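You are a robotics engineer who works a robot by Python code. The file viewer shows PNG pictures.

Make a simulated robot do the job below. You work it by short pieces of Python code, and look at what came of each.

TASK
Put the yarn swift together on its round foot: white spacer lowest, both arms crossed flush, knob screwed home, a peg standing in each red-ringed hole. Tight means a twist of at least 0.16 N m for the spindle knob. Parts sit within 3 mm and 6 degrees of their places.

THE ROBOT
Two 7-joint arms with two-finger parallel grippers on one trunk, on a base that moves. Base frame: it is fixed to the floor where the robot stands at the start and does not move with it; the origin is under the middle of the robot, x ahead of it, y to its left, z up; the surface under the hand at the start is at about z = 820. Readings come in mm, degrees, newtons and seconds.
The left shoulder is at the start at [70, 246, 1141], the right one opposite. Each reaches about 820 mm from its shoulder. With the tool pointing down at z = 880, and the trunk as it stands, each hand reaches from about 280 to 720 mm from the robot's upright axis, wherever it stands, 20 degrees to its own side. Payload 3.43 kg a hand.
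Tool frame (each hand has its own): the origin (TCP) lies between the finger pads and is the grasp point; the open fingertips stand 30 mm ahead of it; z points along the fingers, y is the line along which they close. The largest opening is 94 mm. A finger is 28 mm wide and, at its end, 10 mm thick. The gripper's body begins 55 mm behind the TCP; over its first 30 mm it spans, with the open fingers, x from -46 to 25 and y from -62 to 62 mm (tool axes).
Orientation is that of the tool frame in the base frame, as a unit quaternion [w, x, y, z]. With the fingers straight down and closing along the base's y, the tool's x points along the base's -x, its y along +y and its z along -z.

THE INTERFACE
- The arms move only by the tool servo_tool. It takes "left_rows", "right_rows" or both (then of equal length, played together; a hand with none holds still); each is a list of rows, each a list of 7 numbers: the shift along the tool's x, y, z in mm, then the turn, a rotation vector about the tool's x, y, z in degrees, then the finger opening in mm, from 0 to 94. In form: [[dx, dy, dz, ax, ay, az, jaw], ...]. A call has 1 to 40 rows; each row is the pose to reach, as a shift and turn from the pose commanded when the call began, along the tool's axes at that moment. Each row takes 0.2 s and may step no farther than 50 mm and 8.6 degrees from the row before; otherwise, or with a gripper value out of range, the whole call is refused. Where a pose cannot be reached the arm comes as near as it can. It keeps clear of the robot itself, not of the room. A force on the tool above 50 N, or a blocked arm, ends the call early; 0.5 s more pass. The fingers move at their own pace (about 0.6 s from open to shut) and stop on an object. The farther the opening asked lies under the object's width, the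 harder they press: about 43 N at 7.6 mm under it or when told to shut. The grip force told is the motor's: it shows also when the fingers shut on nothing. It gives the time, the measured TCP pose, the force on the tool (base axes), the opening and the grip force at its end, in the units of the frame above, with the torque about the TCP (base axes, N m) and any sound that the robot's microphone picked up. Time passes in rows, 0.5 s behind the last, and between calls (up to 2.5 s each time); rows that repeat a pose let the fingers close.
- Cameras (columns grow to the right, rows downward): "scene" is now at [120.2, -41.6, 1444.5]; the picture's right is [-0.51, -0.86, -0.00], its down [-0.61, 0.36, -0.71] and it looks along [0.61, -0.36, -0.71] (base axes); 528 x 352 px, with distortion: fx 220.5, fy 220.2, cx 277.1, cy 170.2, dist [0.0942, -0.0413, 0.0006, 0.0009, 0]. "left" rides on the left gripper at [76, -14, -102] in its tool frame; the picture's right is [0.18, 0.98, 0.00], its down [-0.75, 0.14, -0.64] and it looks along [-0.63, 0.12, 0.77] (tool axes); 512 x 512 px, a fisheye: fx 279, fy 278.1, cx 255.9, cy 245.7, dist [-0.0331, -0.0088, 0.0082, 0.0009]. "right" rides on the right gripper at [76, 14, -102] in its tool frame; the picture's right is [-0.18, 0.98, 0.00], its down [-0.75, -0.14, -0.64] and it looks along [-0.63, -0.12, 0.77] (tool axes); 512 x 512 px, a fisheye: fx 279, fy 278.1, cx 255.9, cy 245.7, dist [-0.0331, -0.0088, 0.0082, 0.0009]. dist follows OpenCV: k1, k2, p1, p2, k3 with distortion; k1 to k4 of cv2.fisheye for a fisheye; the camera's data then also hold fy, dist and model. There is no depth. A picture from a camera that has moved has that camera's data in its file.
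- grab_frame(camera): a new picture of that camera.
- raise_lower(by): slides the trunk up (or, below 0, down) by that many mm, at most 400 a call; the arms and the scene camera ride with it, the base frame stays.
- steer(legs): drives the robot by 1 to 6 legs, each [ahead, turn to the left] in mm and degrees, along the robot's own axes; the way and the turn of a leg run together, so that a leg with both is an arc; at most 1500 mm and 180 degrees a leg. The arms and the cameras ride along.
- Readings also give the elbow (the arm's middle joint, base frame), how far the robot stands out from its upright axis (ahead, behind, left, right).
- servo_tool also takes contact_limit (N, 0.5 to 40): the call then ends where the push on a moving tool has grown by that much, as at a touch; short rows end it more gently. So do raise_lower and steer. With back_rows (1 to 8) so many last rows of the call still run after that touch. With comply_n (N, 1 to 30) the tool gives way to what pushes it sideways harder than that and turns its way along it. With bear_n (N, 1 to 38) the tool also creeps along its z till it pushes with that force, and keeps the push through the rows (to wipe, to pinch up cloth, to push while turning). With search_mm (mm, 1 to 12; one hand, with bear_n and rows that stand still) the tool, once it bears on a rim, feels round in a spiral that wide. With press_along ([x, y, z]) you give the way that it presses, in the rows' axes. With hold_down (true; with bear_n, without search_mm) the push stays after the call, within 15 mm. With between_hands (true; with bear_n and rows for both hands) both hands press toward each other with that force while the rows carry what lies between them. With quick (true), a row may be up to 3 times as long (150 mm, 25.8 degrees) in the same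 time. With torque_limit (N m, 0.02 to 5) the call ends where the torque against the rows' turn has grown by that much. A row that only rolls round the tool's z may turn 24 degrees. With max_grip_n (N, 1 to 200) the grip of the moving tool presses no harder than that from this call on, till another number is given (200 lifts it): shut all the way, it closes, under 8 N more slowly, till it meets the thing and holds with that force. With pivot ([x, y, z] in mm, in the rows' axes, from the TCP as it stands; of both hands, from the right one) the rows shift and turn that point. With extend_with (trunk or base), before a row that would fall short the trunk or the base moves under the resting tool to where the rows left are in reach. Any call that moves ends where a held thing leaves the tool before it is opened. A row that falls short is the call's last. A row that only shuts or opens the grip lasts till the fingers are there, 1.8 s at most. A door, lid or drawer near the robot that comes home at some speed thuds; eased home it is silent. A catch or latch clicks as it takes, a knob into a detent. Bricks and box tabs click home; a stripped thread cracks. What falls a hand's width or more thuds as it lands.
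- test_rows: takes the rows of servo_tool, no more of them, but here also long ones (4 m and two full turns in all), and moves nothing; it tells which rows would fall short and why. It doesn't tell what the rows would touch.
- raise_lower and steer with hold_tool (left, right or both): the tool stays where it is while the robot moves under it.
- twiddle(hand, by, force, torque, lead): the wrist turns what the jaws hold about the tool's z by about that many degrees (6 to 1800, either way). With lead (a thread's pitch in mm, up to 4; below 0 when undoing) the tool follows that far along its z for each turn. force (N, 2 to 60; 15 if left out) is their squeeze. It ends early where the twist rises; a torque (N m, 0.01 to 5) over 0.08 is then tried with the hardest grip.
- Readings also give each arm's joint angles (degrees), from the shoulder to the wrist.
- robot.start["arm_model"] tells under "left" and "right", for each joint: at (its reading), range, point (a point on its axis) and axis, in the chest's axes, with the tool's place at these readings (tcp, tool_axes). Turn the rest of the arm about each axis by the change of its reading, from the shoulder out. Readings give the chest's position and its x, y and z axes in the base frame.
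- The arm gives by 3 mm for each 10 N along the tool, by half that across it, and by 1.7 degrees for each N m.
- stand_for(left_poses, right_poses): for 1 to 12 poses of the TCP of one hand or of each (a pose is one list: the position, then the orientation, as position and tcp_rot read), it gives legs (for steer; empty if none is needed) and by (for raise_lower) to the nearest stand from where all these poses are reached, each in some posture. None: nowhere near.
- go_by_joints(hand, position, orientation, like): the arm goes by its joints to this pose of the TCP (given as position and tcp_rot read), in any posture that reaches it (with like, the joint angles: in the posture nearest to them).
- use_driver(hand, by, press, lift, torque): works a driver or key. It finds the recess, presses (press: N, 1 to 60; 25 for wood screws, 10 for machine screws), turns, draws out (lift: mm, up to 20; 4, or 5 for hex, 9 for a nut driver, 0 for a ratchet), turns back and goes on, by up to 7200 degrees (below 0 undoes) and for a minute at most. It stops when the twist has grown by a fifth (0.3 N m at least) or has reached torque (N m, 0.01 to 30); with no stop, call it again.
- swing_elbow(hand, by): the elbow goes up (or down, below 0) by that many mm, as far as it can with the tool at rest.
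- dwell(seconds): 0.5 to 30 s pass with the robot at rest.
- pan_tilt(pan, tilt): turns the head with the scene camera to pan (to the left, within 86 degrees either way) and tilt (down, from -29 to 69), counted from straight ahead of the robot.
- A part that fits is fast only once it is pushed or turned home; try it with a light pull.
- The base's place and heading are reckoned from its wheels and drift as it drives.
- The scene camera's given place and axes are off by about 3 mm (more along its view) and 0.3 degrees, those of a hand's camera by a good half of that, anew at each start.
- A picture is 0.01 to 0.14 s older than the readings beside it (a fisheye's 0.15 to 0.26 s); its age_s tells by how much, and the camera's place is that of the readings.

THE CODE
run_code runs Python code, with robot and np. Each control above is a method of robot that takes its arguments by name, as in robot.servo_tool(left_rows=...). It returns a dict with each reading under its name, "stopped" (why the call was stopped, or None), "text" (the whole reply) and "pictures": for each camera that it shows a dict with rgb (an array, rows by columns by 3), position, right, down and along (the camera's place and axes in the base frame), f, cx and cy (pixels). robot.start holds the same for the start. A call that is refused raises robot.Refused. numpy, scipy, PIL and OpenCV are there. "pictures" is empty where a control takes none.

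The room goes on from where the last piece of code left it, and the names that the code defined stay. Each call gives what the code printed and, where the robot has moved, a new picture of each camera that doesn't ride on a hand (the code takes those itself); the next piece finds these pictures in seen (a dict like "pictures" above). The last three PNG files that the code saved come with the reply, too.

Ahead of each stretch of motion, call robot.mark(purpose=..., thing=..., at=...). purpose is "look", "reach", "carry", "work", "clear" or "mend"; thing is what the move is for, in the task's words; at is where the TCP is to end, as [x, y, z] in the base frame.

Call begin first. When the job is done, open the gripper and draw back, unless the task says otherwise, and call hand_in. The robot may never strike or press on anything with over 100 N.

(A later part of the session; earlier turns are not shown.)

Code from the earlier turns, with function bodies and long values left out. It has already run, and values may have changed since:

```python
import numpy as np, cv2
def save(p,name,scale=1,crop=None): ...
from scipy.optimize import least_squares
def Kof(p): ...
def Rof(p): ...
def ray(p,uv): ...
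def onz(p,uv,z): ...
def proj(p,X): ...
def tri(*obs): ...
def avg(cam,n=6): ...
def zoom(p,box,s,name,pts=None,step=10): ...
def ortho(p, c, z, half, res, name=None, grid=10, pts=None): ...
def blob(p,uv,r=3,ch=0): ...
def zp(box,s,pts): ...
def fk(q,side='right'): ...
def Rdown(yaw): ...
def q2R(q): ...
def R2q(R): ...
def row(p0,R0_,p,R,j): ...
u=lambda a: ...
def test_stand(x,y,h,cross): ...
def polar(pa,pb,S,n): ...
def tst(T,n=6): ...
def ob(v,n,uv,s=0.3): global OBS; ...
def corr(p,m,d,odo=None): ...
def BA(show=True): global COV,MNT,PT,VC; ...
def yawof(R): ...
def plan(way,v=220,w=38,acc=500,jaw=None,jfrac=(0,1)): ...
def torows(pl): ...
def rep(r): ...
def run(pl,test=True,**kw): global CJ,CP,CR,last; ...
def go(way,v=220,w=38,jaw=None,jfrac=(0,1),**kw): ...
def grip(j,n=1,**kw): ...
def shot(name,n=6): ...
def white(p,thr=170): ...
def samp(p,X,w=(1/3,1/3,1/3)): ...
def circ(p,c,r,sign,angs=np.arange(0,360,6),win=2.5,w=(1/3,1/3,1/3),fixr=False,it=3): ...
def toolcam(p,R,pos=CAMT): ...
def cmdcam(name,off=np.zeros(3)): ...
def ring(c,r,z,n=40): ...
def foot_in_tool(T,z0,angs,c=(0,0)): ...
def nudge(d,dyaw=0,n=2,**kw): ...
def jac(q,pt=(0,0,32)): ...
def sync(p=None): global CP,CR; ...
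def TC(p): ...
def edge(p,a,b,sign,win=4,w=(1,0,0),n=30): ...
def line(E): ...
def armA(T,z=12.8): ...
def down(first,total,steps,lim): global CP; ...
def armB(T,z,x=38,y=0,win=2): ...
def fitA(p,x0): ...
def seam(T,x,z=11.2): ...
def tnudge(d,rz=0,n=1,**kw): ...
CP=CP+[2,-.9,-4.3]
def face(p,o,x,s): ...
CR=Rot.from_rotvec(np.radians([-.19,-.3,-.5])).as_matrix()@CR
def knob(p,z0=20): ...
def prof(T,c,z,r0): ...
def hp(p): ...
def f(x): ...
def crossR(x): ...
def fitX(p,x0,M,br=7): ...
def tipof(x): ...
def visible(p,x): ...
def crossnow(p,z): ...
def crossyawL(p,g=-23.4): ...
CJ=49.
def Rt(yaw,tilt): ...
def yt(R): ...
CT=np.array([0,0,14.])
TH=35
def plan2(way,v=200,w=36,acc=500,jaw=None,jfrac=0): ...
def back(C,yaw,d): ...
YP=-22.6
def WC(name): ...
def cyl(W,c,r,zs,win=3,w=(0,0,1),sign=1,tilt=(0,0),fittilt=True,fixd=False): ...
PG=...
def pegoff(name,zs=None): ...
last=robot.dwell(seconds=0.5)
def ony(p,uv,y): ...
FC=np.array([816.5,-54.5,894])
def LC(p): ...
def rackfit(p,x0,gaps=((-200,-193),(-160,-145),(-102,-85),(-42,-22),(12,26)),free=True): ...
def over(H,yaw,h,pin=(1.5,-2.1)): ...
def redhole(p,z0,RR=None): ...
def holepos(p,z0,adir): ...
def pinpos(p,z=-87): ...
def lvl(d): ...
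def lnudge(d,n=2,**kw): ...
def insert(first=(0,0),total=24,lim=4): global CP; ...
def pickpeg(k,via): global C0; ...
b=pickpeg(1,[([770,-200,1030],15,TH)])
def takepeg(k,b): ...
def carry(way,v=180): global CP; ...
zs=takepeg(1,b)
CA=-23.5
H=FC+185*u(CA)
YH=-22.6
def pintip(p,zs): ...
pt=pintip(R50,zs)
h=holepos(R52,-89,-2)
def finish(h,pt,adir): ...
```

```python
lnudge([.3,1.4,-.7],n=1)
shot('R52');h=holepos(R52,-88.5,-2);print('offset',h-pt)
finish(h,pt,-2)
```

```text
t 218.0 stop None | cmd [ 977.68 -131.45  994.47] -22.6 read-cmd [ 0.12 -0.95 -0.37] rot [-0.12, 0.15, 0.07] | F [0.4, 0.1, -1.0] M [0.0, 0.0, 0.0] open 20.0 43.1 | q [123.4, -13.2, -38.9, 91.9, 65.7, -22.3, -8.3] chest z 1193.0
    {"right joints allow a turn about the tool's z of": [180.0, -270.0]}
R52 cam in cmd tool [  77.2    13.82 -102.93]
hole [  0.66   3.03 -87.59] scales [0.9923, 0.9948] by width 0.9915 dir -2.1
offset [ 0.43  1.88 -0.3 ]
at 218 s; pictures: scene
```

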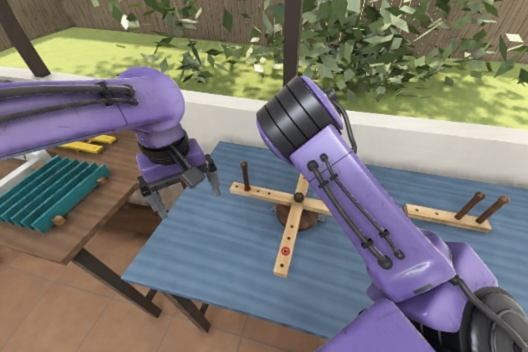

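```python
lnudge([.3,1.8,.5],n=1)
shot('R52');h=holepos(R52,-88,-2);print('offset',h-pt)
finish(h,pt,-2)
```

```text
t 218.8 stop None | cmd [ 978.65 -129.91  994.97] -22.6 read-cmd [-0.35 -1.19 -1.27] rot [-0.12, 0.15, 0.07] | F [-0.5, -0.1, 0.3] M [-0.01, -0.01, 0.0] open 20.0 43.1 | q [123.1, -13.4, -39.1, 91.5, 65.6, -22.7, -7.6] chest z 1193.0
    {"right joints allow a turn about the tool's z of": [180.0, -270.0]}
R52 cam in cmd tool [  75.86   14.37 -102.35]
hole [ -0.41   0.73 -87.98] scales [0.9977, 1.002] by width 1.0023 dir -2.1
offset [-0.64 -0.42 -0.69]
t 220.8 stop None | cmd [ 978.27 -129.98  975.48] -22.6 read-cmd [ 1.43 -1.32 -0.68] rot [-0.12, 0.15, 0.07] | F [-0.2, 0.0, -0.1] M [-0.01, -0.01, 0.01] open 20.0 42.5 | q [121.6, -12.1, -37.4, 91.1, 65.8, -19.7, -9.5] chest z 1193.0
    {"right joints allow a turn about the tool's z of": [180.0, -270.0]}
went down 19.487395516061497
RI cam in cmd tool [  77.09   14.61 -103.08]
shoulder (array([ -0.33,   1.  , -69.99]), np.float64(8.43), 0.12)
hole [  0.08   1.2  -70.47] scales [1.0016, 1.0063] by width 1.0077 dir -1.8
at 221 s; pictures: scene, b.png
```

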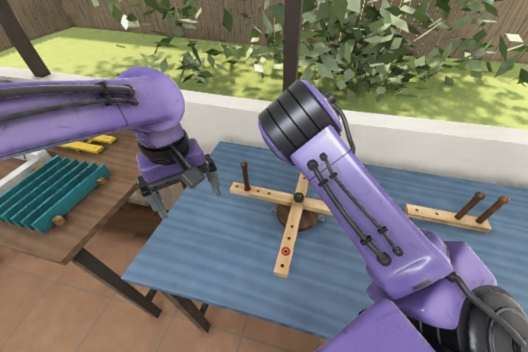

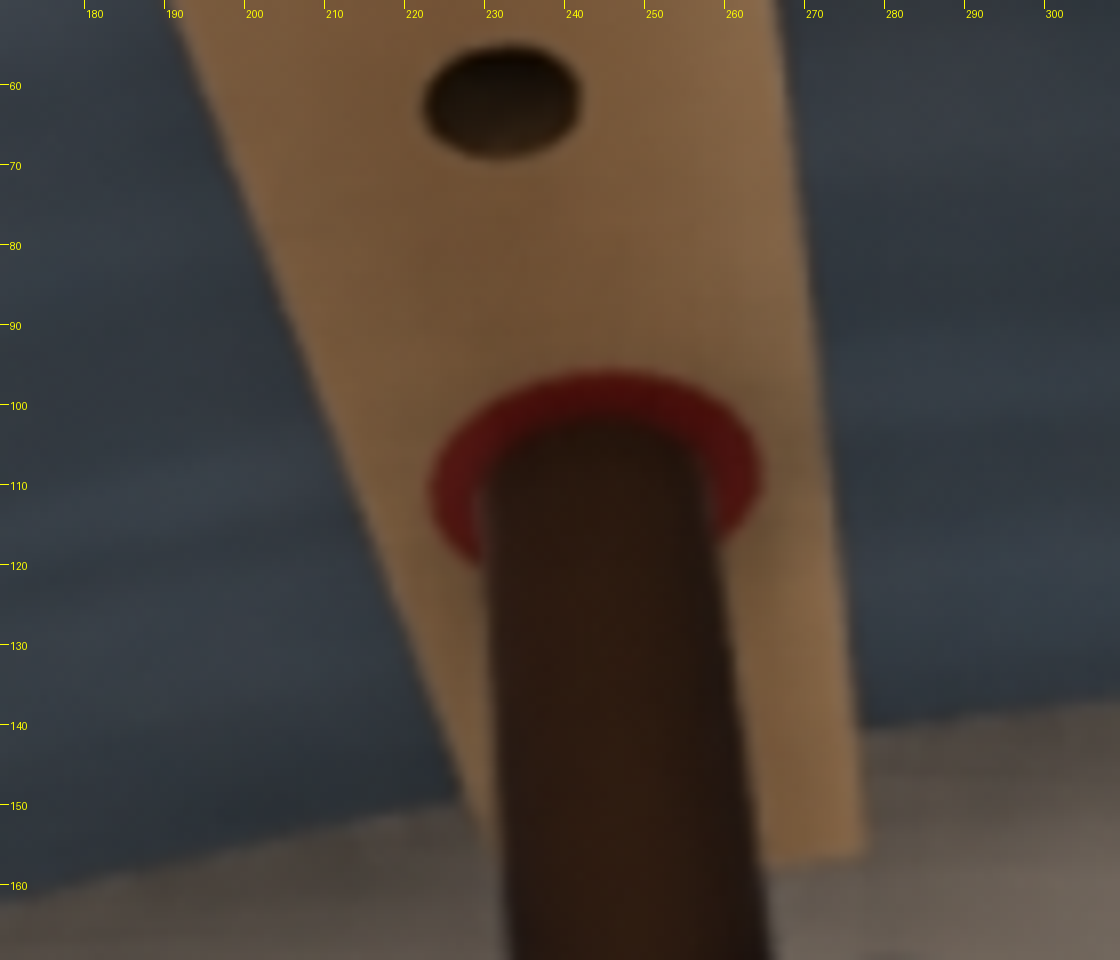

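```python
b=pickpeg(2,[([790,-330,1025],YP,TH)])
L53=avg('left');print('cross',crossyawL(L53))
CA=-24.6;H=FC+185*u(CA+180)
for YH in (80,95,110,125):
    way=[([720,-470,1020],-10,TH),([735,-250,1030],YH*.45,TH),(over(H,YH,45)+[20,-50,0],YH-8,TH),(over(H,YH,26),YH,TH),(over(H,YH,-18),YH,TH)]
    pl=plan2(way,v=180);print(YH,len(pl),min(np.linalg.norm(p-190*R[:,2]-[400,-114,1193]) for p,R,j in pl),robot.test_rows(right_rows=torows(pl))['text'])
```

```text
t 221.3 stop None | cmd [ 978.27 -129.98  975.48] -22.6 read-cmd [ 1.63 -1.42 -0.98] rot [-0.12, 0.15, 0.07] | F [0.3, 0.2, 0.3] M [0.0, 0.01, -0.01] open 41.7 0.0 | q [121.5, -12.0, -37.5, 91.0, 65.8, -19.7, -9.5] chest z 1193.0
    {'left_mean force': [0.02, -0.02, 0.12], 'right_mean force': [0.07, 0.12, 0.02], "right joints allow a turn about the tool's z of": [180.0, -270.0]}
t 228.1 stop None | cmd [ 677.96 -560.3   961.33] -22.6 read-cmd [-2.66 -1.6  -1.83] rot [-0.12, 0.15, 0.07] | F [-0.3, 0.1, 0.3] M [0.0, 0.0, -0.02] open 41.7 0.0 | q [148.8, 43.7, -82.0, 100.0, -98.9, 50.2, 53.2] chest z 1192.6
    {"right joints allow a turn about the tool's z of": [120.0, -230.0]}
[579.1, -283.9, 1352.8]
RP cam in cmd tool [  79.33   11.79 -101.78]
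rack [  27.33  121.64 -105.92   -0.18    0.07   -0.38   40.34] 0.13
peg foot [  26.54    1.64 -105.54]
cross -23.78
80 21 227.97272606394762 right hand would fall short: row 15, 16, 17, 18, 19, 20, 21 (row 15: joint 4 at its end (1 is at the shoulder); short by 14.0 mm and 2.0 degrees; the last pose is in reach with the trunk moved by -200.0 mm; with extend_with the robot looks for a place from which the rows are in reach)
95 22 258.67617989514713 every row is in reach
110 24 289.2501846603997 every row is in reach
125 26 317.9661785070255 every row is in reach
at 228 s; pictures: scene, a.png
```

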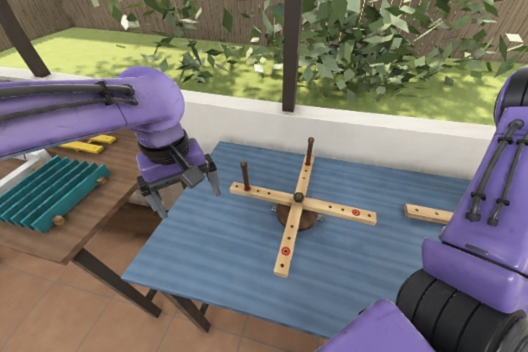

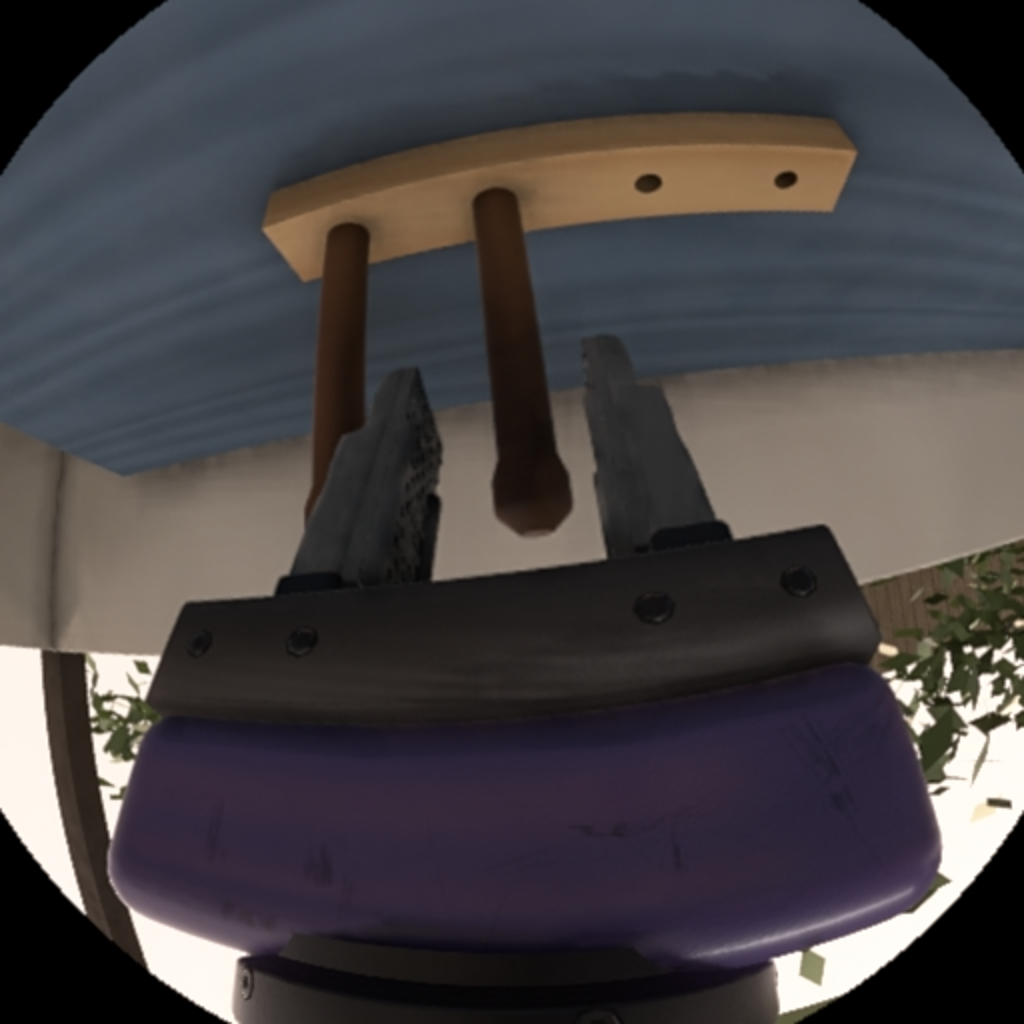

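```python
zs=takepeg(2,b)
sh=pinpos(RG,zs-16.3);YH=110;CA=-24.2;H=FC+185*u(CA+180);pin=(sh[0],sh[1]*1.2)
robot.mark(purpose='carry',thing='peg',at=(H+[0,0,70]-Rt(YH,TH)@CT).tolist())
carry([([720,-490,1015],-14,TH),([735,-250,1030],YH*.45,TH),(over(H,YH,45,pin)+[20,-50,0],YH-8,TH),(over(H,YH,28,pin),YH,TH),(over(H,YH,8,pin),YH,TH)])
shot('R54');save(R54,'a.png',2);pt=pintip(R54,zs);h=holepos(R54,-95,CA+180-YH);print('offset',h-pt)
```

```text
t 229.5 stop None | cmd [ 702.01 -568.2   926.49] -22.6 read-cmd [-0.91 -0.6  -0.79] rot [-0.12, 0.15, 0.07] | F [0.3, -0.2, 0.0] M [0.01, -0.03, 0.01] open 41.7 0.2 | q [145.6, 49.2, -75.7, 93.8, -96.0, 45.7, 54.5] chest z 1192.5
    {"right joints allow a turn about the tool's z of": [110.0, -230.0]}
RQ cam in cmd tool [  78.95   14.21 -102.66]
peg rel. to grip point: ahead 0.78 left -1.62 lean 0.11
t 230.7 stop None | cmd [ 702.01 -568.2   926.49] -22.6 read-cmd [-2.21 -0.9  -2.29] rot [-0.06, -0.12, 0.09] | F [0.3, -0.1, 0.6] M [-0.01, -0.05, 0.01] open 20.0 43.1 | q [145.7, 49.3, -75.8, 93.8, -95.9, 45.8, 54.3] chest z 1192.6
    {'left_mean force': [-0.04, -0.07, 0.01], 'right_mean force': [0.12, -0.19, 0.21], "right joints allow a turn about the tool's z of": [110.0, -230.0]}
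RG cam in cmd tool [  78.03   13.   -101.77]
rack [  1.21 118.17 -71.68  -0.16   0.13  -0.35  40.22] 0.08
rack hole [  0.48  -1.83 -71.34]
peg rel. to grip point: ahead -0.75 left -0.10 lean 1.51
shoulder (array([  0.63,  -2.22, -71.59]), np.float64(8.72), 0.1)
t 236.6 stop None | cmd [ 648.22   12.29 1001.47] 110.0 read-cmd [ 0.48  1.21 -1.27] rot [0.12, -0.12, -0.06] | F [0.6, 0.1, -0.8] M [0.0, 0.0, 0.02] open 20.0 42.7 | q [155.0, -11.1, -20.0, 137.0, -132.7, 69.3, 1.8] chest z 1192.2
    {"right joints allow a turn about the tool's z of": [20.0, -210.0]}
R54 cam in cmd tool [  76.72   14.   -100.64]
shoulder (array([  0.84,  -2.21, -71.59]), np.float64(8.8), 0.08)
pin (array([  0.62,  -2.63, -87.89]), 4.33, 0.15)
hole [ -1.09  -3.21 -96.58] scales [1.0079, 1.0125, 1.0118] by width 1.0091 dir 45.7
offset [-2.03 -0.51 -7.69]
at 237 s; pictures: scene, a.png
```

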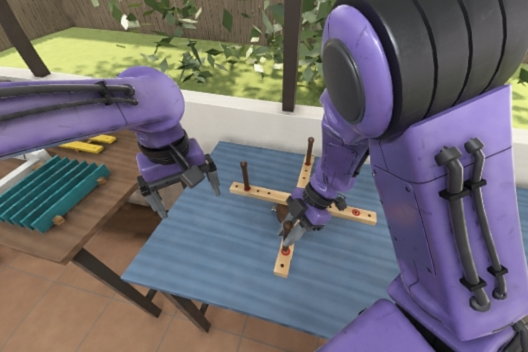

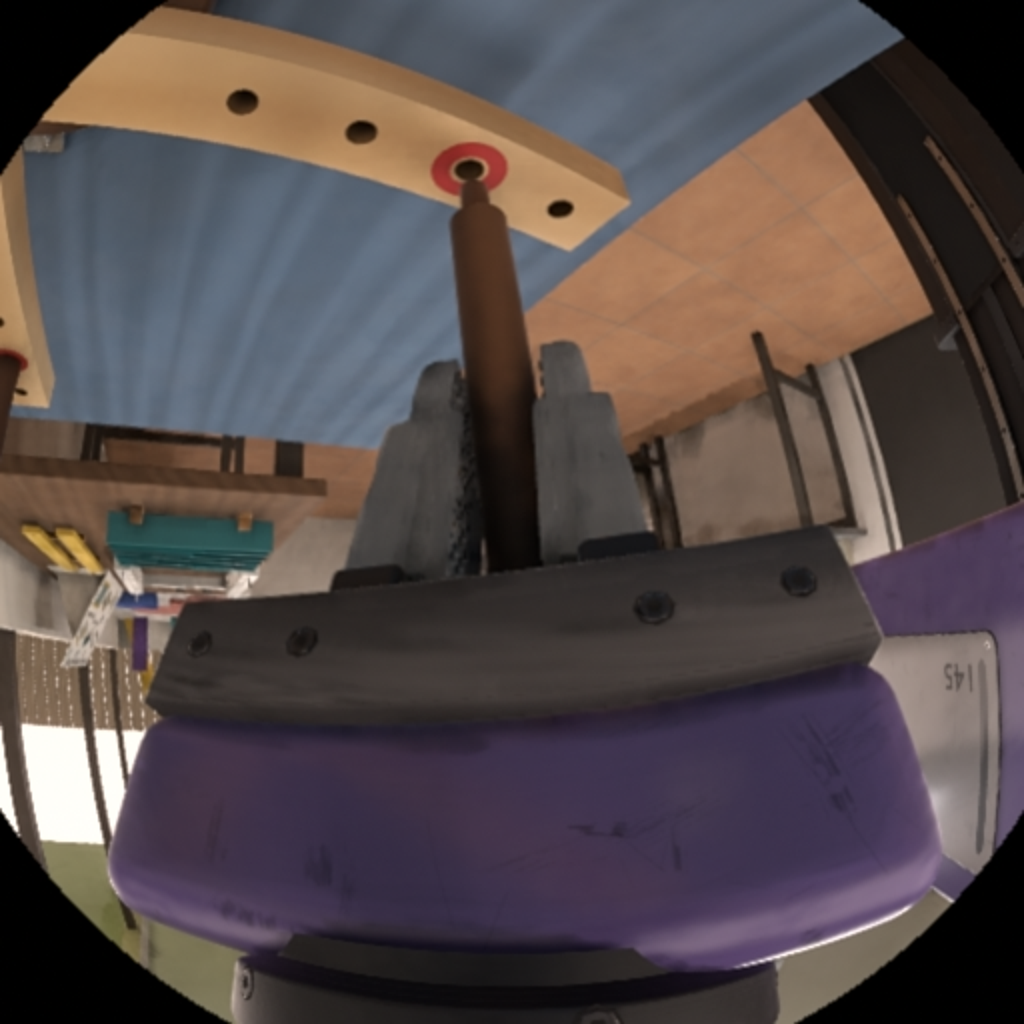

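```python
pt[0]=.7
print(robot.test_rows(right_rows=torows([(CP+lvl([-2,-.5,-d]),CR,CJ) for d in (5,15,30)]))['text'])
lnudge([-1.9,-.5,-5])
shot('R55');h=holepos(R55,-91,45.7);print('offset',h-pt)
finish(h,pt,45.7)
```

```text
every row is in reach
t 237.3 stop None | cmd [649.34  10.67 996.47] 110.0 read-cmd [ 0.06 -0.27 -0.77] rot [-0.06, 0.01, -0.01] | F [0.4, 0.3, -0.4] M [-0.02, 0.05, 0.04] open 20.0 42.8 | q [154.0, -10.6, -20.2, 136.8, -132.2, 68.7, 1.1] chest z 1192.3
    {"right joints allow a turn about the tool's z of": [30.0, -210.0]}
R55 cam in cmd tool [  75.81   15.11 -101.58]
hole [  0.05  -3.88 -90.79] scales [0.9953, 0.9982, 1.0021] by width 1.0017 dir 45.9
offset [-0.65 -1.19 -1.9 ]
at 237 s; pictures: scene
```

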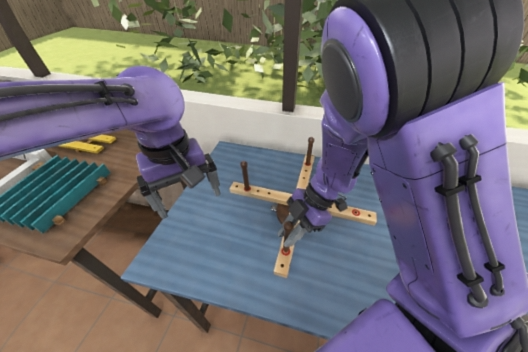

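```python
lnudge([-.6,-1.4,-.6],n=1)
shot('R55');h=holepos(R55,-90,45.7);print('offset',h-pt)
finish(h,pt,45.7)
```

```text
t 237.9 stop None | cmd [650.86  10.59 995.87] 110.0 read-cmd [ 0.24  0.01 -1.27] rot [-0.06, -0.13, -0.14] | F [-0.3, 0.1, -0.1] M [-0.04, -0.02, -0.07] open 20.0 42.8 | q [153.8, -10.5, -20.3, 136.5, -132.3, 68.8, 1.2] chest z 1192.3
    {"right joints allow a turn about the tool's z of": [30.0, -210.0]}
R55 cam in cmd tool [  75.09   16.01 -101.69]
hole [  0.77  -2.45 -88.47] scales [0.9831, 0.9907, 0.9937] by width 0.9932 dir 45.9
offset [0.07 0.24 0.42]
t 239.9 stop None | cmd [650.73  10.58 977.49] 110.0 read-cmd [-0.73  0.02 -0.29] rot [-0.06, 0.01, -0.01] | F [-0.1, -0.5, 0.4] M [0.01, 0.04, -0.01] open 20.0 42.8 | q [150.2, -9.0, -19.8, 135.8, -129.3, 66.4, -1.0] chest z 1192.3
    {"right joints allow a turn about the tool's z of": [30.0, -210.0]}
went down 18.3769203327206
RI cam in cmd tool [  74.92   14.56 -102.28]
shoulder (array([  0.07,  -2.24, -71.59]), np.float64(8.55), 0.1)
hole [  1.14  -2.29 -72.92] scales [1.0055, 1.0104, 1.0164] by width 1.0113 dir 45.8
at 240 s; pictures: scene, b.png
```

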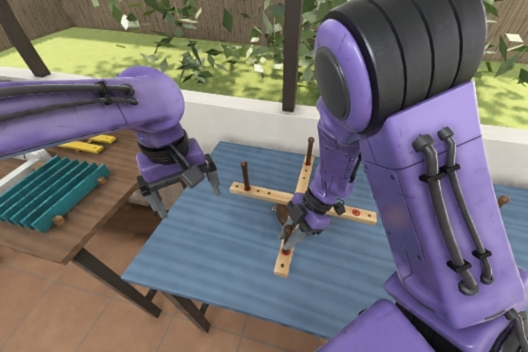

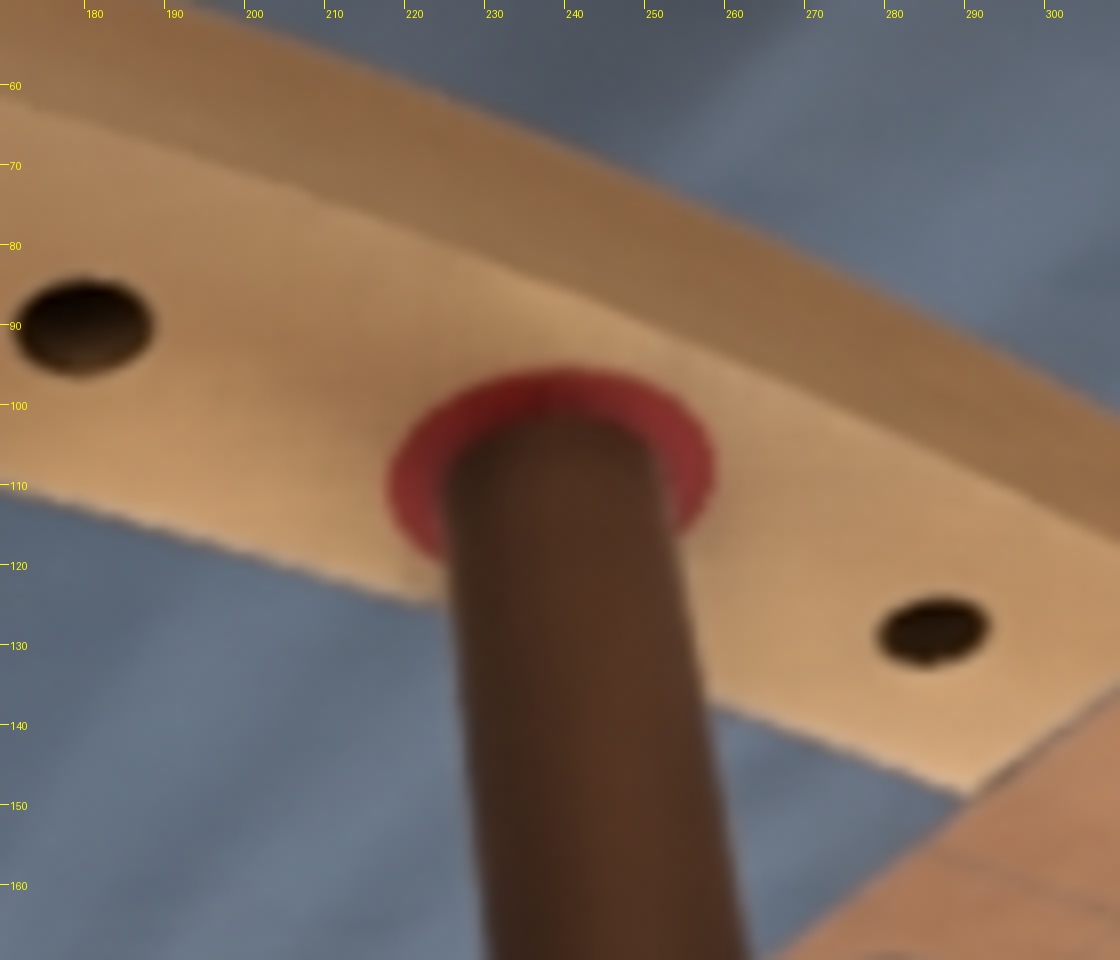

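```python
C0=CP+CR@CT;via=[([725,-260,1040],52,TH)]
t=robot.test_rows(right_rows=torows(plan2([(back(C0,110,90),110,TH)]+via+[(back(PG[3],YP,105),YP,TH),(back(PG[3],YP,45),YP,TH)],v=180)))['text'];print(t);assert 'every row' in t
b=pickpeg(3,via);assert np.linalg.norm(b-[27,0,-107])<7
L56=avg('left');print('cross',crossyawL(L56))
b[1]-=.7
zs=takepeg(3,b)
sh=pinpos(RG,zs-16.3);YH=45;CA=-24.2+crossyawL(L56)+23.78;H=FC+185*u(CA-90);pin=(sh[0],sh[1]*1.2)
robot.mark(purpose='carry',thing='peg',at=(H+[0,0,70]-Rt(YH,TH)@CT).tolist())
carry([([700,-520,1005],-5,TH),(over(H,YH,42,pin)+[-8,-50,0],YH-7,TH),(over(H,YH,27,pin),YH,TH),(over(H,YH,9,pin),YH,TH)])
shot('R57');save(R57,'a.png',2);pt=pintip(R57,zs);h=holepos(R57,-96,CA-90-YH);print('offset',h-pt)
```

```text
every row is in reach
t 240.7 stop None | cmd [650.73  10.58 977.49] 110.0 read-cmd [-1.23  0.12 -0.59] rot [0.0, -0.04, -0.12] | F [0.4, -0.1, -0.2] M [-0.02, -0.03, 0.01] open 41.9 0.1 | q [150.2, -9.0, -19.8, 135.9, -129.1, 66.3, -1.1] chest z 1192.3
    {'left_mean force': [-0.08, 0.2, 0.09], 'right_mean force': [-0.19, 0.01, 0.09], "right joints allow a turn about the tool's z of": [30.0, -210.0]}
t 246.3 stop None | cmd [ 655.36 -616.    961.33] -22.6 read-cmd [-1.56 -1.3  -0.93] rot [-0.01, -0.02, -0.02] | F [0.1, 0.5, 0.3] M [0.0, 0.02, 0.0] open 41.9 0.1 | q [128.9, 50.7, -83.7, 88.1, -97.8, 70.0, 54.2] chest z 1192.4
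    {"right joints allow a turn about the tool's z of": [110.0, -230.0]}
[610.1, -290.3, 1290.5]
RP cam in cmd tool [  78.     12.06 -102.56]
rack [  25.71  181.43 -108.68   -0.04    0.12    0.04   40.39] 0.1
peg foot [  25.84    1.43 -108.55]
cross -24.01
t 247.8 stop None | cmd [ 678.41 -624.47  923.48] -22.6 read-cmd [-0.81 -0.53 -1.58] rot [-0.01, -0.02, -0.02] | F [-0.8, -0.5, -0.5] M [-0.04, -0.01, -0.01] open 41.9 0.0 | q [127.2, 55.6, -76.2, 81.6, -96.0, 62.5, 56.9] chest z 1192.8
    {"right joints allow a turn about the tool's z of": [110.0, -230.0]}
RQ cam in cmd tool [  78.81   14.11 -103.18]
peg rel. to grip point: ahead -0.37 left -1.00 lean 0.14
t 248.4 stop None | cmd [ 678.41 -624.47  923.48] -22.6 read-cmd [-0.51 -0.53 -1.48] rot [-0.01, -0.02, -0.02] | F [-0.2, 0.2, 1.1] M [0.03, 0.01, 0.0] open 20.2 42.9 | q [127.1, 55.6, -76.2, 81.5, -96.0, 62.5, 57.0] chest z 1192.8
    {'left_mean force': [-0.01, -0.14, 0.01], 'right_mean force': [-0.19, -0.09, 0.56], "right joints allow a turn about the tool's z of": [110.0, -230.0]}
RG cam in cmd tool [  78.49   14.13 -103.08]
rack [  1.37 178.21 -69.47  -0.15   0.12  -0.26  40.12] 0.1
rack hole [  0.57  -1.78 -69.  ]
peg rel. to grip point: ahead 0.29 left -0.11 lean 1.29
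shoulder (array([  1.44,  -1.96, -69.25]), np.float64(8.87), 0.09)
t 252.6 stop None | cmd [ 731.63 -227.97 1002.47] 45.0 read-cmd [ 0.67 -0.43 -2.07] rot [-0.18, -0.06, -0.2] | F [0.5, 0.7, -0.2] M [0.0, -0.01, -0.01] open 20.0 42.7 | q [142.2, 4.9, -60.0, 130.4, -115.6, 75.1, 12.8] chest z 1192.4
    {"right joints allow a turn about the tool's z of": [170.0, -200.0]}
R57 cam in cmd tool [  77.39   15.28 -101.35]
shoulder (array([  0.05,  -1.7 , -69.25]), np.float64(8.11), 0.51)
pin (array([  0.12,  -2.14, -85.55]), 4.33, 0.55)
hole [  1.39  -3.97 -94.21] scales [0.9854, 0.9905] by width 0.987 dir -159.2
offset [ 1.24 -1.89 -7.67]
at 253 s; pictures: scene, a.png
```

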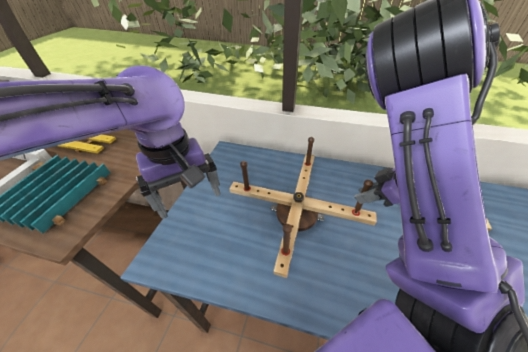

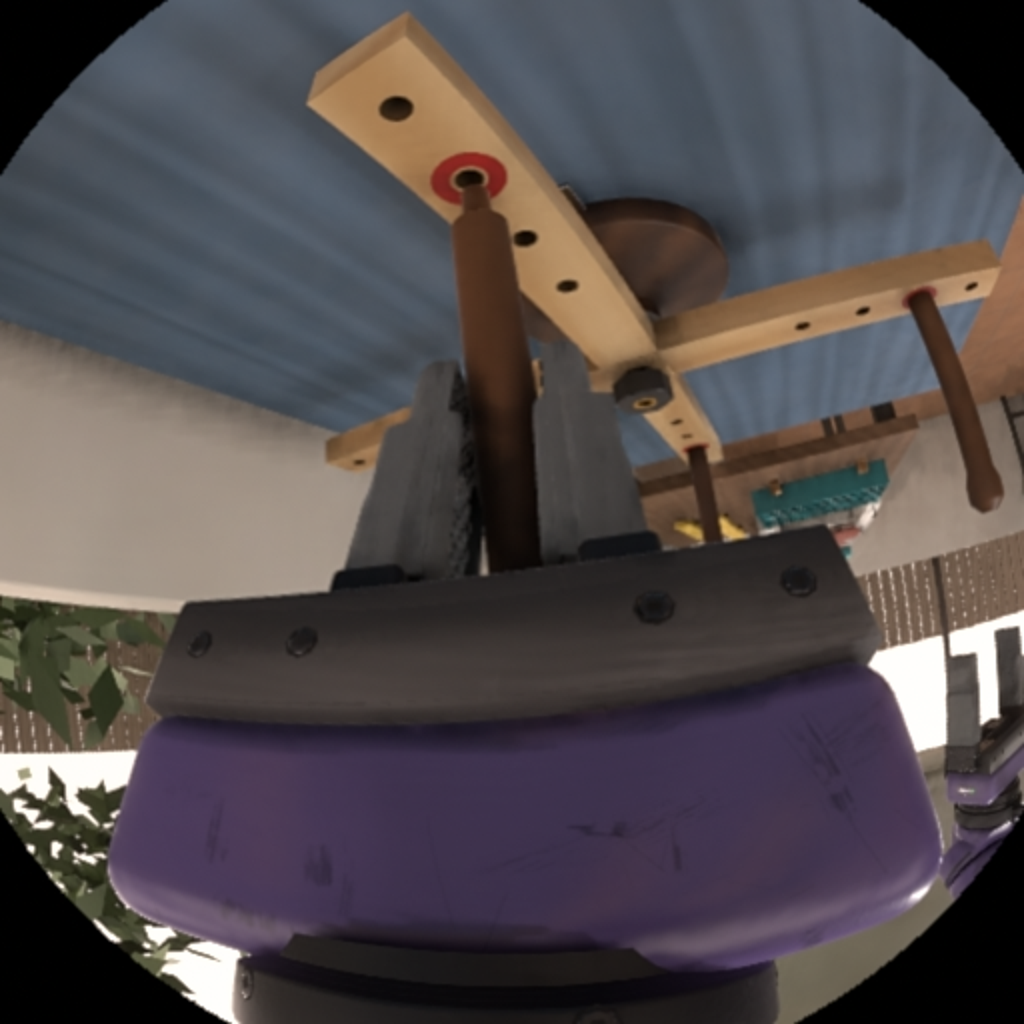

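```python
q=dict(R57);q['rgb']=np.clip(255*(R57['rgb']/255.)**.7*1.15,0,255).astype(np.uint8);zoom(q,(295,160,350,215),18,'a.png')
pt[:2]=[1.0,-2.3]
lnudge([.4,-1.9,-5])
shot('R58');h=holepos(R58,-89,-159.2);print('offset',h-pt)
finish(h,pt,-159.2)
```

```text
t 253.3 stop None | cmd [ 733.26 -229.03  997.47] 45.0 read-cmd [ 0.54 -0.47 -1.27] rot [-0.11, -0.15, -0.32] | F [0.3, -0.2, -0.4] M [-0.03, 0.01, 0.02] open 20.0 42.6 | q [141.5, 5.6, -59.4, 129.9, -114.8, 74.8, 12.6] chest z 1192.4
    {"right joints allow a turn about the tool's z of": [170.0, -200.0]}
R58 cam in cmd tool [  77.08   15.12 -100.4 ]
hole [  0.37  -3.11 -90.49] scales [1.0094, 1.0116] by width 1.0113 dir -159.3
offset [-0.63 -0.81 -3.94]
at 253 s; pictures: scene, a.png
```

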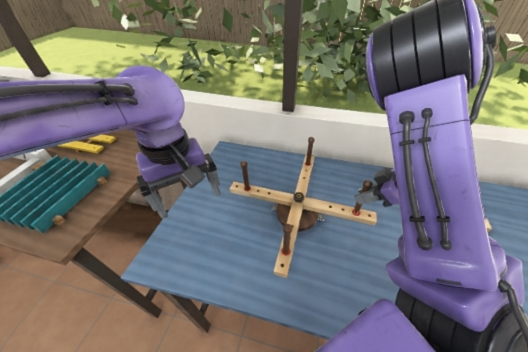

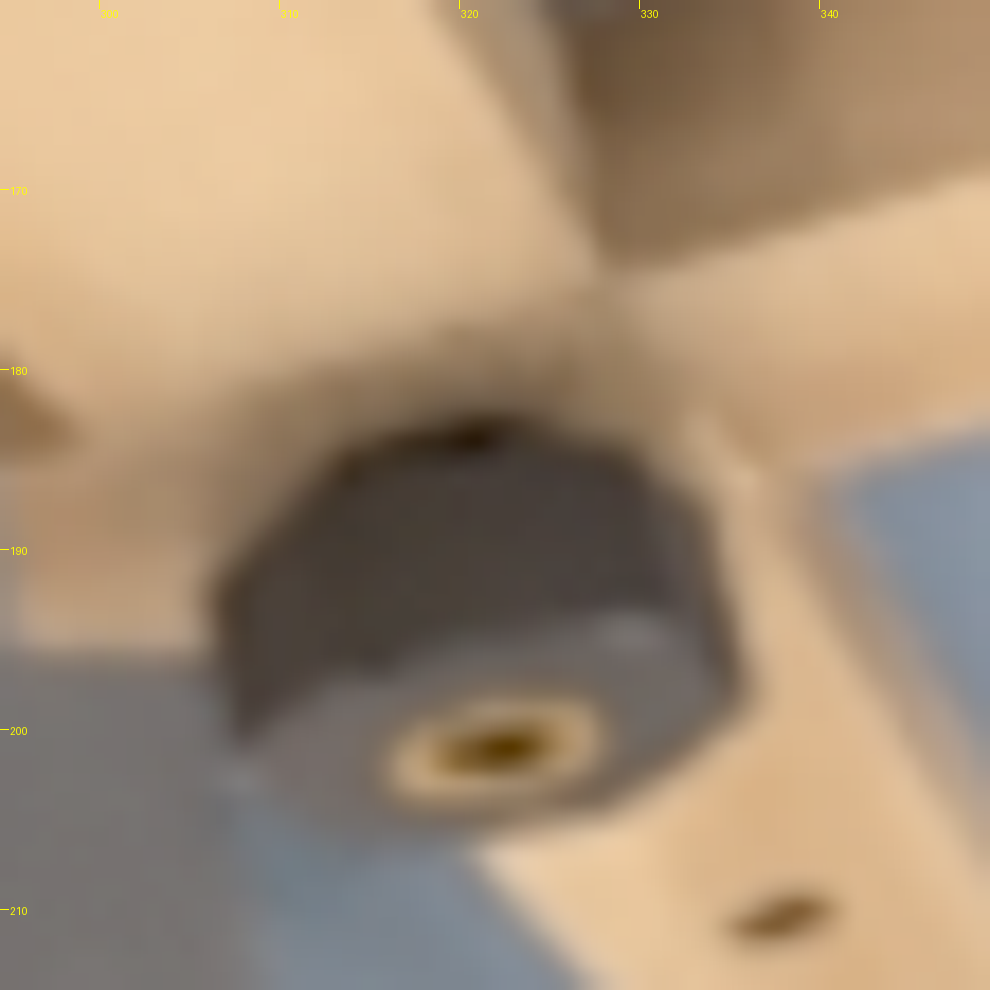

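```python
lnudge([-.6,-.8,-2.7],n=1)
shot('R58');h=holepos(R58,-87.5,-159.2);print('offset',h-pt)
finish(h,pt,-159.2)
```

```text
t 253.9 stop None | cmd [ 733.4  -230.02  994.77] 45.0 read-cmd [ 1.4  -0.58 -2.27] rot [-0.11, -0.15, -0.32] | F [-0.9, -0.3, -0.5] M [0.01, 0.01, 0.02] open 20.0 42.8 | q [141.3, 6.1, -59.3, 129.7, -114.5, 74.7, 12.2] chest z 1192.4
    {"right joints allow a turn about the tool's z of": [170.0, -200.0]}
R58 cam in cmd tool [  77.63   15.43 -101.64]
hole [  0.51  -2.05 -88.26] scales [1.0039, 1.007] by width 1.0055 dir -159.3
offset [-0.49  0.25 -1.72]
t 256.1 stop None | cmd [ 733.14 -230.11  974.25] 45.0 read-cmd [-0.64  0.91 -0.75] rot [0.09, -0.07, -0.25] | F [0.0, -0.2, 0.4] M [0.03, 0.0, 0.0] open 20.0 42.8 | q [139.8, 9.5, -57.2, 129.1, -111.4, 72.3, 9.6] chest z 1193.2
    {"right joints allow a turn about the tool's z of": [170.0, -200.0]}
went down 20.517375977460233
RI cam in cmd tool [  78.52   15.87 -102.65]
shoulder (array([  0.08,  -2.01, -69.25]), np.float64(8.15), 0.13)
hole [  1.16  -2.15 -68.89] scales [0.9938, 0.9998, 0.9975] by width 0.9973 dir -159.5
at 256 s; pictures: scene, b.png
```

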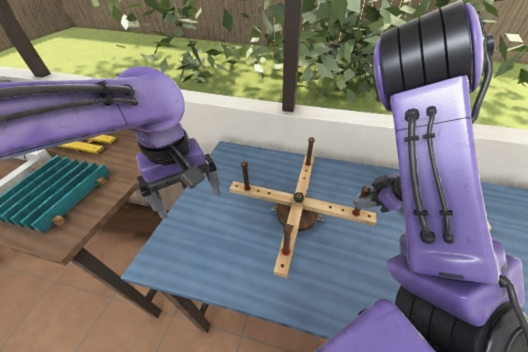

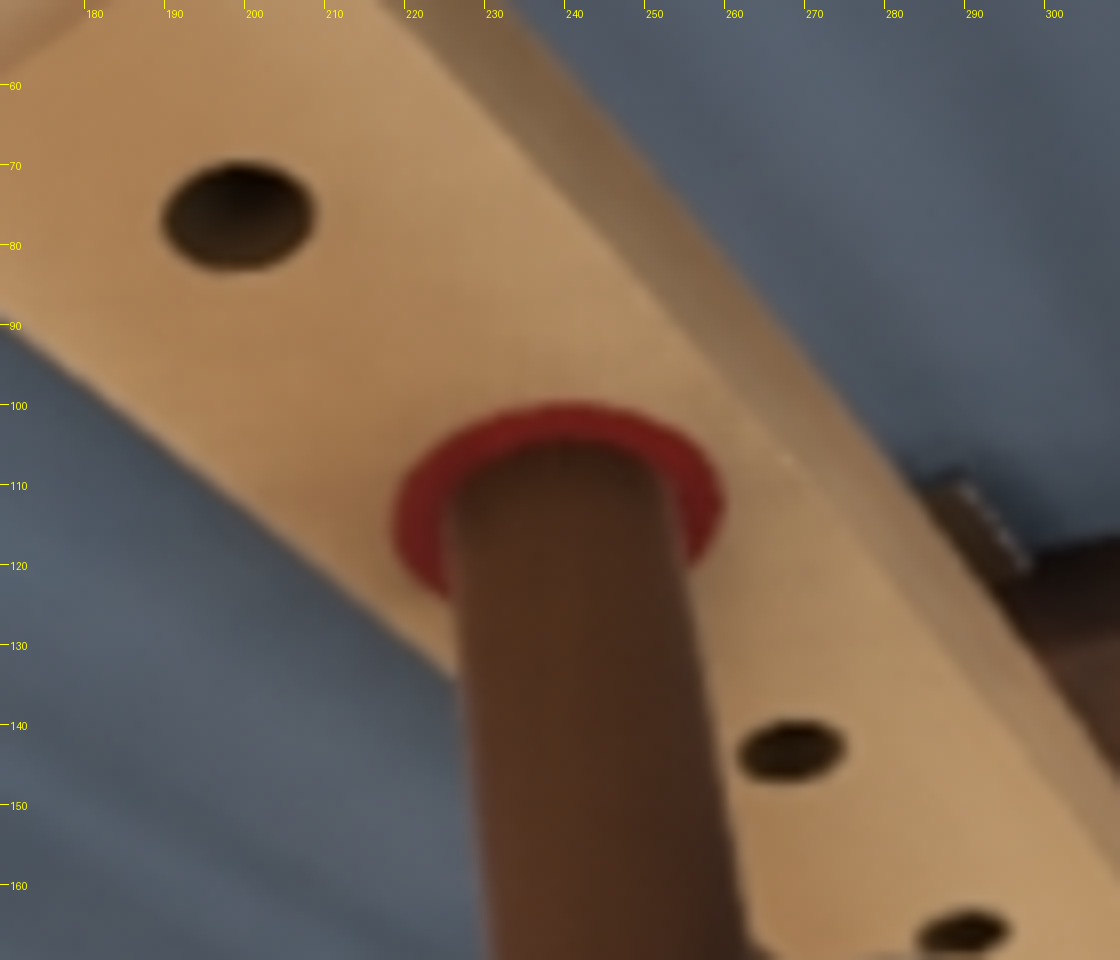

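```python
C0=CP+CR@CT;E=back(C0,45,110)+[-35,-80,40]
robot.mark(purpose='clear',thing='peg',at=(E-CR@CT).tolist())
grip(60)
run(plan2([(back(C0,45,95),45,TH),(E,45,TH)],v=160))
shot('RF');LF=avg('left');SF=avg('scene')
zoom(RF,(100,40,500,300),4,'a.png',step=20);zoom(SF,(215,120,400,290),6,'b.png',step=20)
# knob hub against the arms' top, in the side view taken at the last hole
W=LC(R57);hh=np.array([1.39,-3.97,-94.21]);M=np.array([(0,-225,0),(0,-185,0),(0,-145,0),(0,-105,0),(105,0,0),(145,0,0),(225,0,0),(0,105,0),(0,145,0)],float)
uv=np.array([blob(R57,np.array(q)/2,r_) if q else proj(W,hh) for q,r_ in (((396,108),10),(None,0),((525,238),7),((567,286),7),((802,326),5),((863,311),5),((971,286),4),((676,421),3),((686,437),3))])
def mp(x,M): return x[:3]+(M*[-1,1,1])@crossR(x).T
s=least_squares(lambda x:(proj(W,mp(x,M))-uv).ravel(),np.r_[hh+185*u(20.8),0,0,-69.2]);print(s.x,np.abs(s.fun).max())
zz=np.arange(15,27,.1);print('knob top over arms',zz[np.argmin([np.linalg.norm(proj(W,mp(s.x,np.array([[0,0,z]])))-[322.2,201.1]) for z in zz])])
q=dict(R57);q['rgb']=np.clip(255*(R57['rgb']/255.)**.7*1.15,0,255).astype(np.uint8)
zoom(q,(295,160,350,215),18,'c.png',pts=proj(W,mp(s.x,np.r_[ring((0,0),9,0,24),ring((0,0),7,20.7,16),[[18,-18,0],[18,18,0]]])))
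```

```text
t 256.7 stop None | cmd [ 733.14 -230.11  974.25] 45.0 read-cmd [-0.44  0.61 -1.15] rot [0.09, -0.07, -0.25] | F [0.8, 0.5, -0.4] M [-0.03, -0.06, -0.01] open 59.8 0.1 | q [139.8, 9.6, -57.2, 129.1, -111.4, 72.3, 9.6] chest z 1193.1
    {'left_mean force': [0.17, -0.15, -0.07], 'right_mean force': [-0.27, 0.34, 0.65], "right joints allow a turn about the tool's z of": [170.0, -200.0]}
t 258.9 stop None | cmd [ 653.53 -354.72 1104.36] 45.0 read-cmd [-0.73 -0.38 -1.76] rot [0.09, -0.07, -0.25] | F [-0.1, -0.3, 0.3] M [0.01, 0.0, -0.04] open 59.8 0.1 | q [151.1, 11.7, -88.9, 119.7, -149.2, 97.7, 5.3] chest z 1193.1
    {"right joints allow a turn about the tool's z of": [210.0, -190.0], 'heard': 'thud'}
RF cam in cmd tool [  78.1    17.5  -100.88]
[173.89  61.46 -95.39  -0.2    0.44 -69.34] 0.31020008799592347
knob top over arms 21.09999999999998
at 259 s; pictures: scene, a.png, b.png, c.png
```

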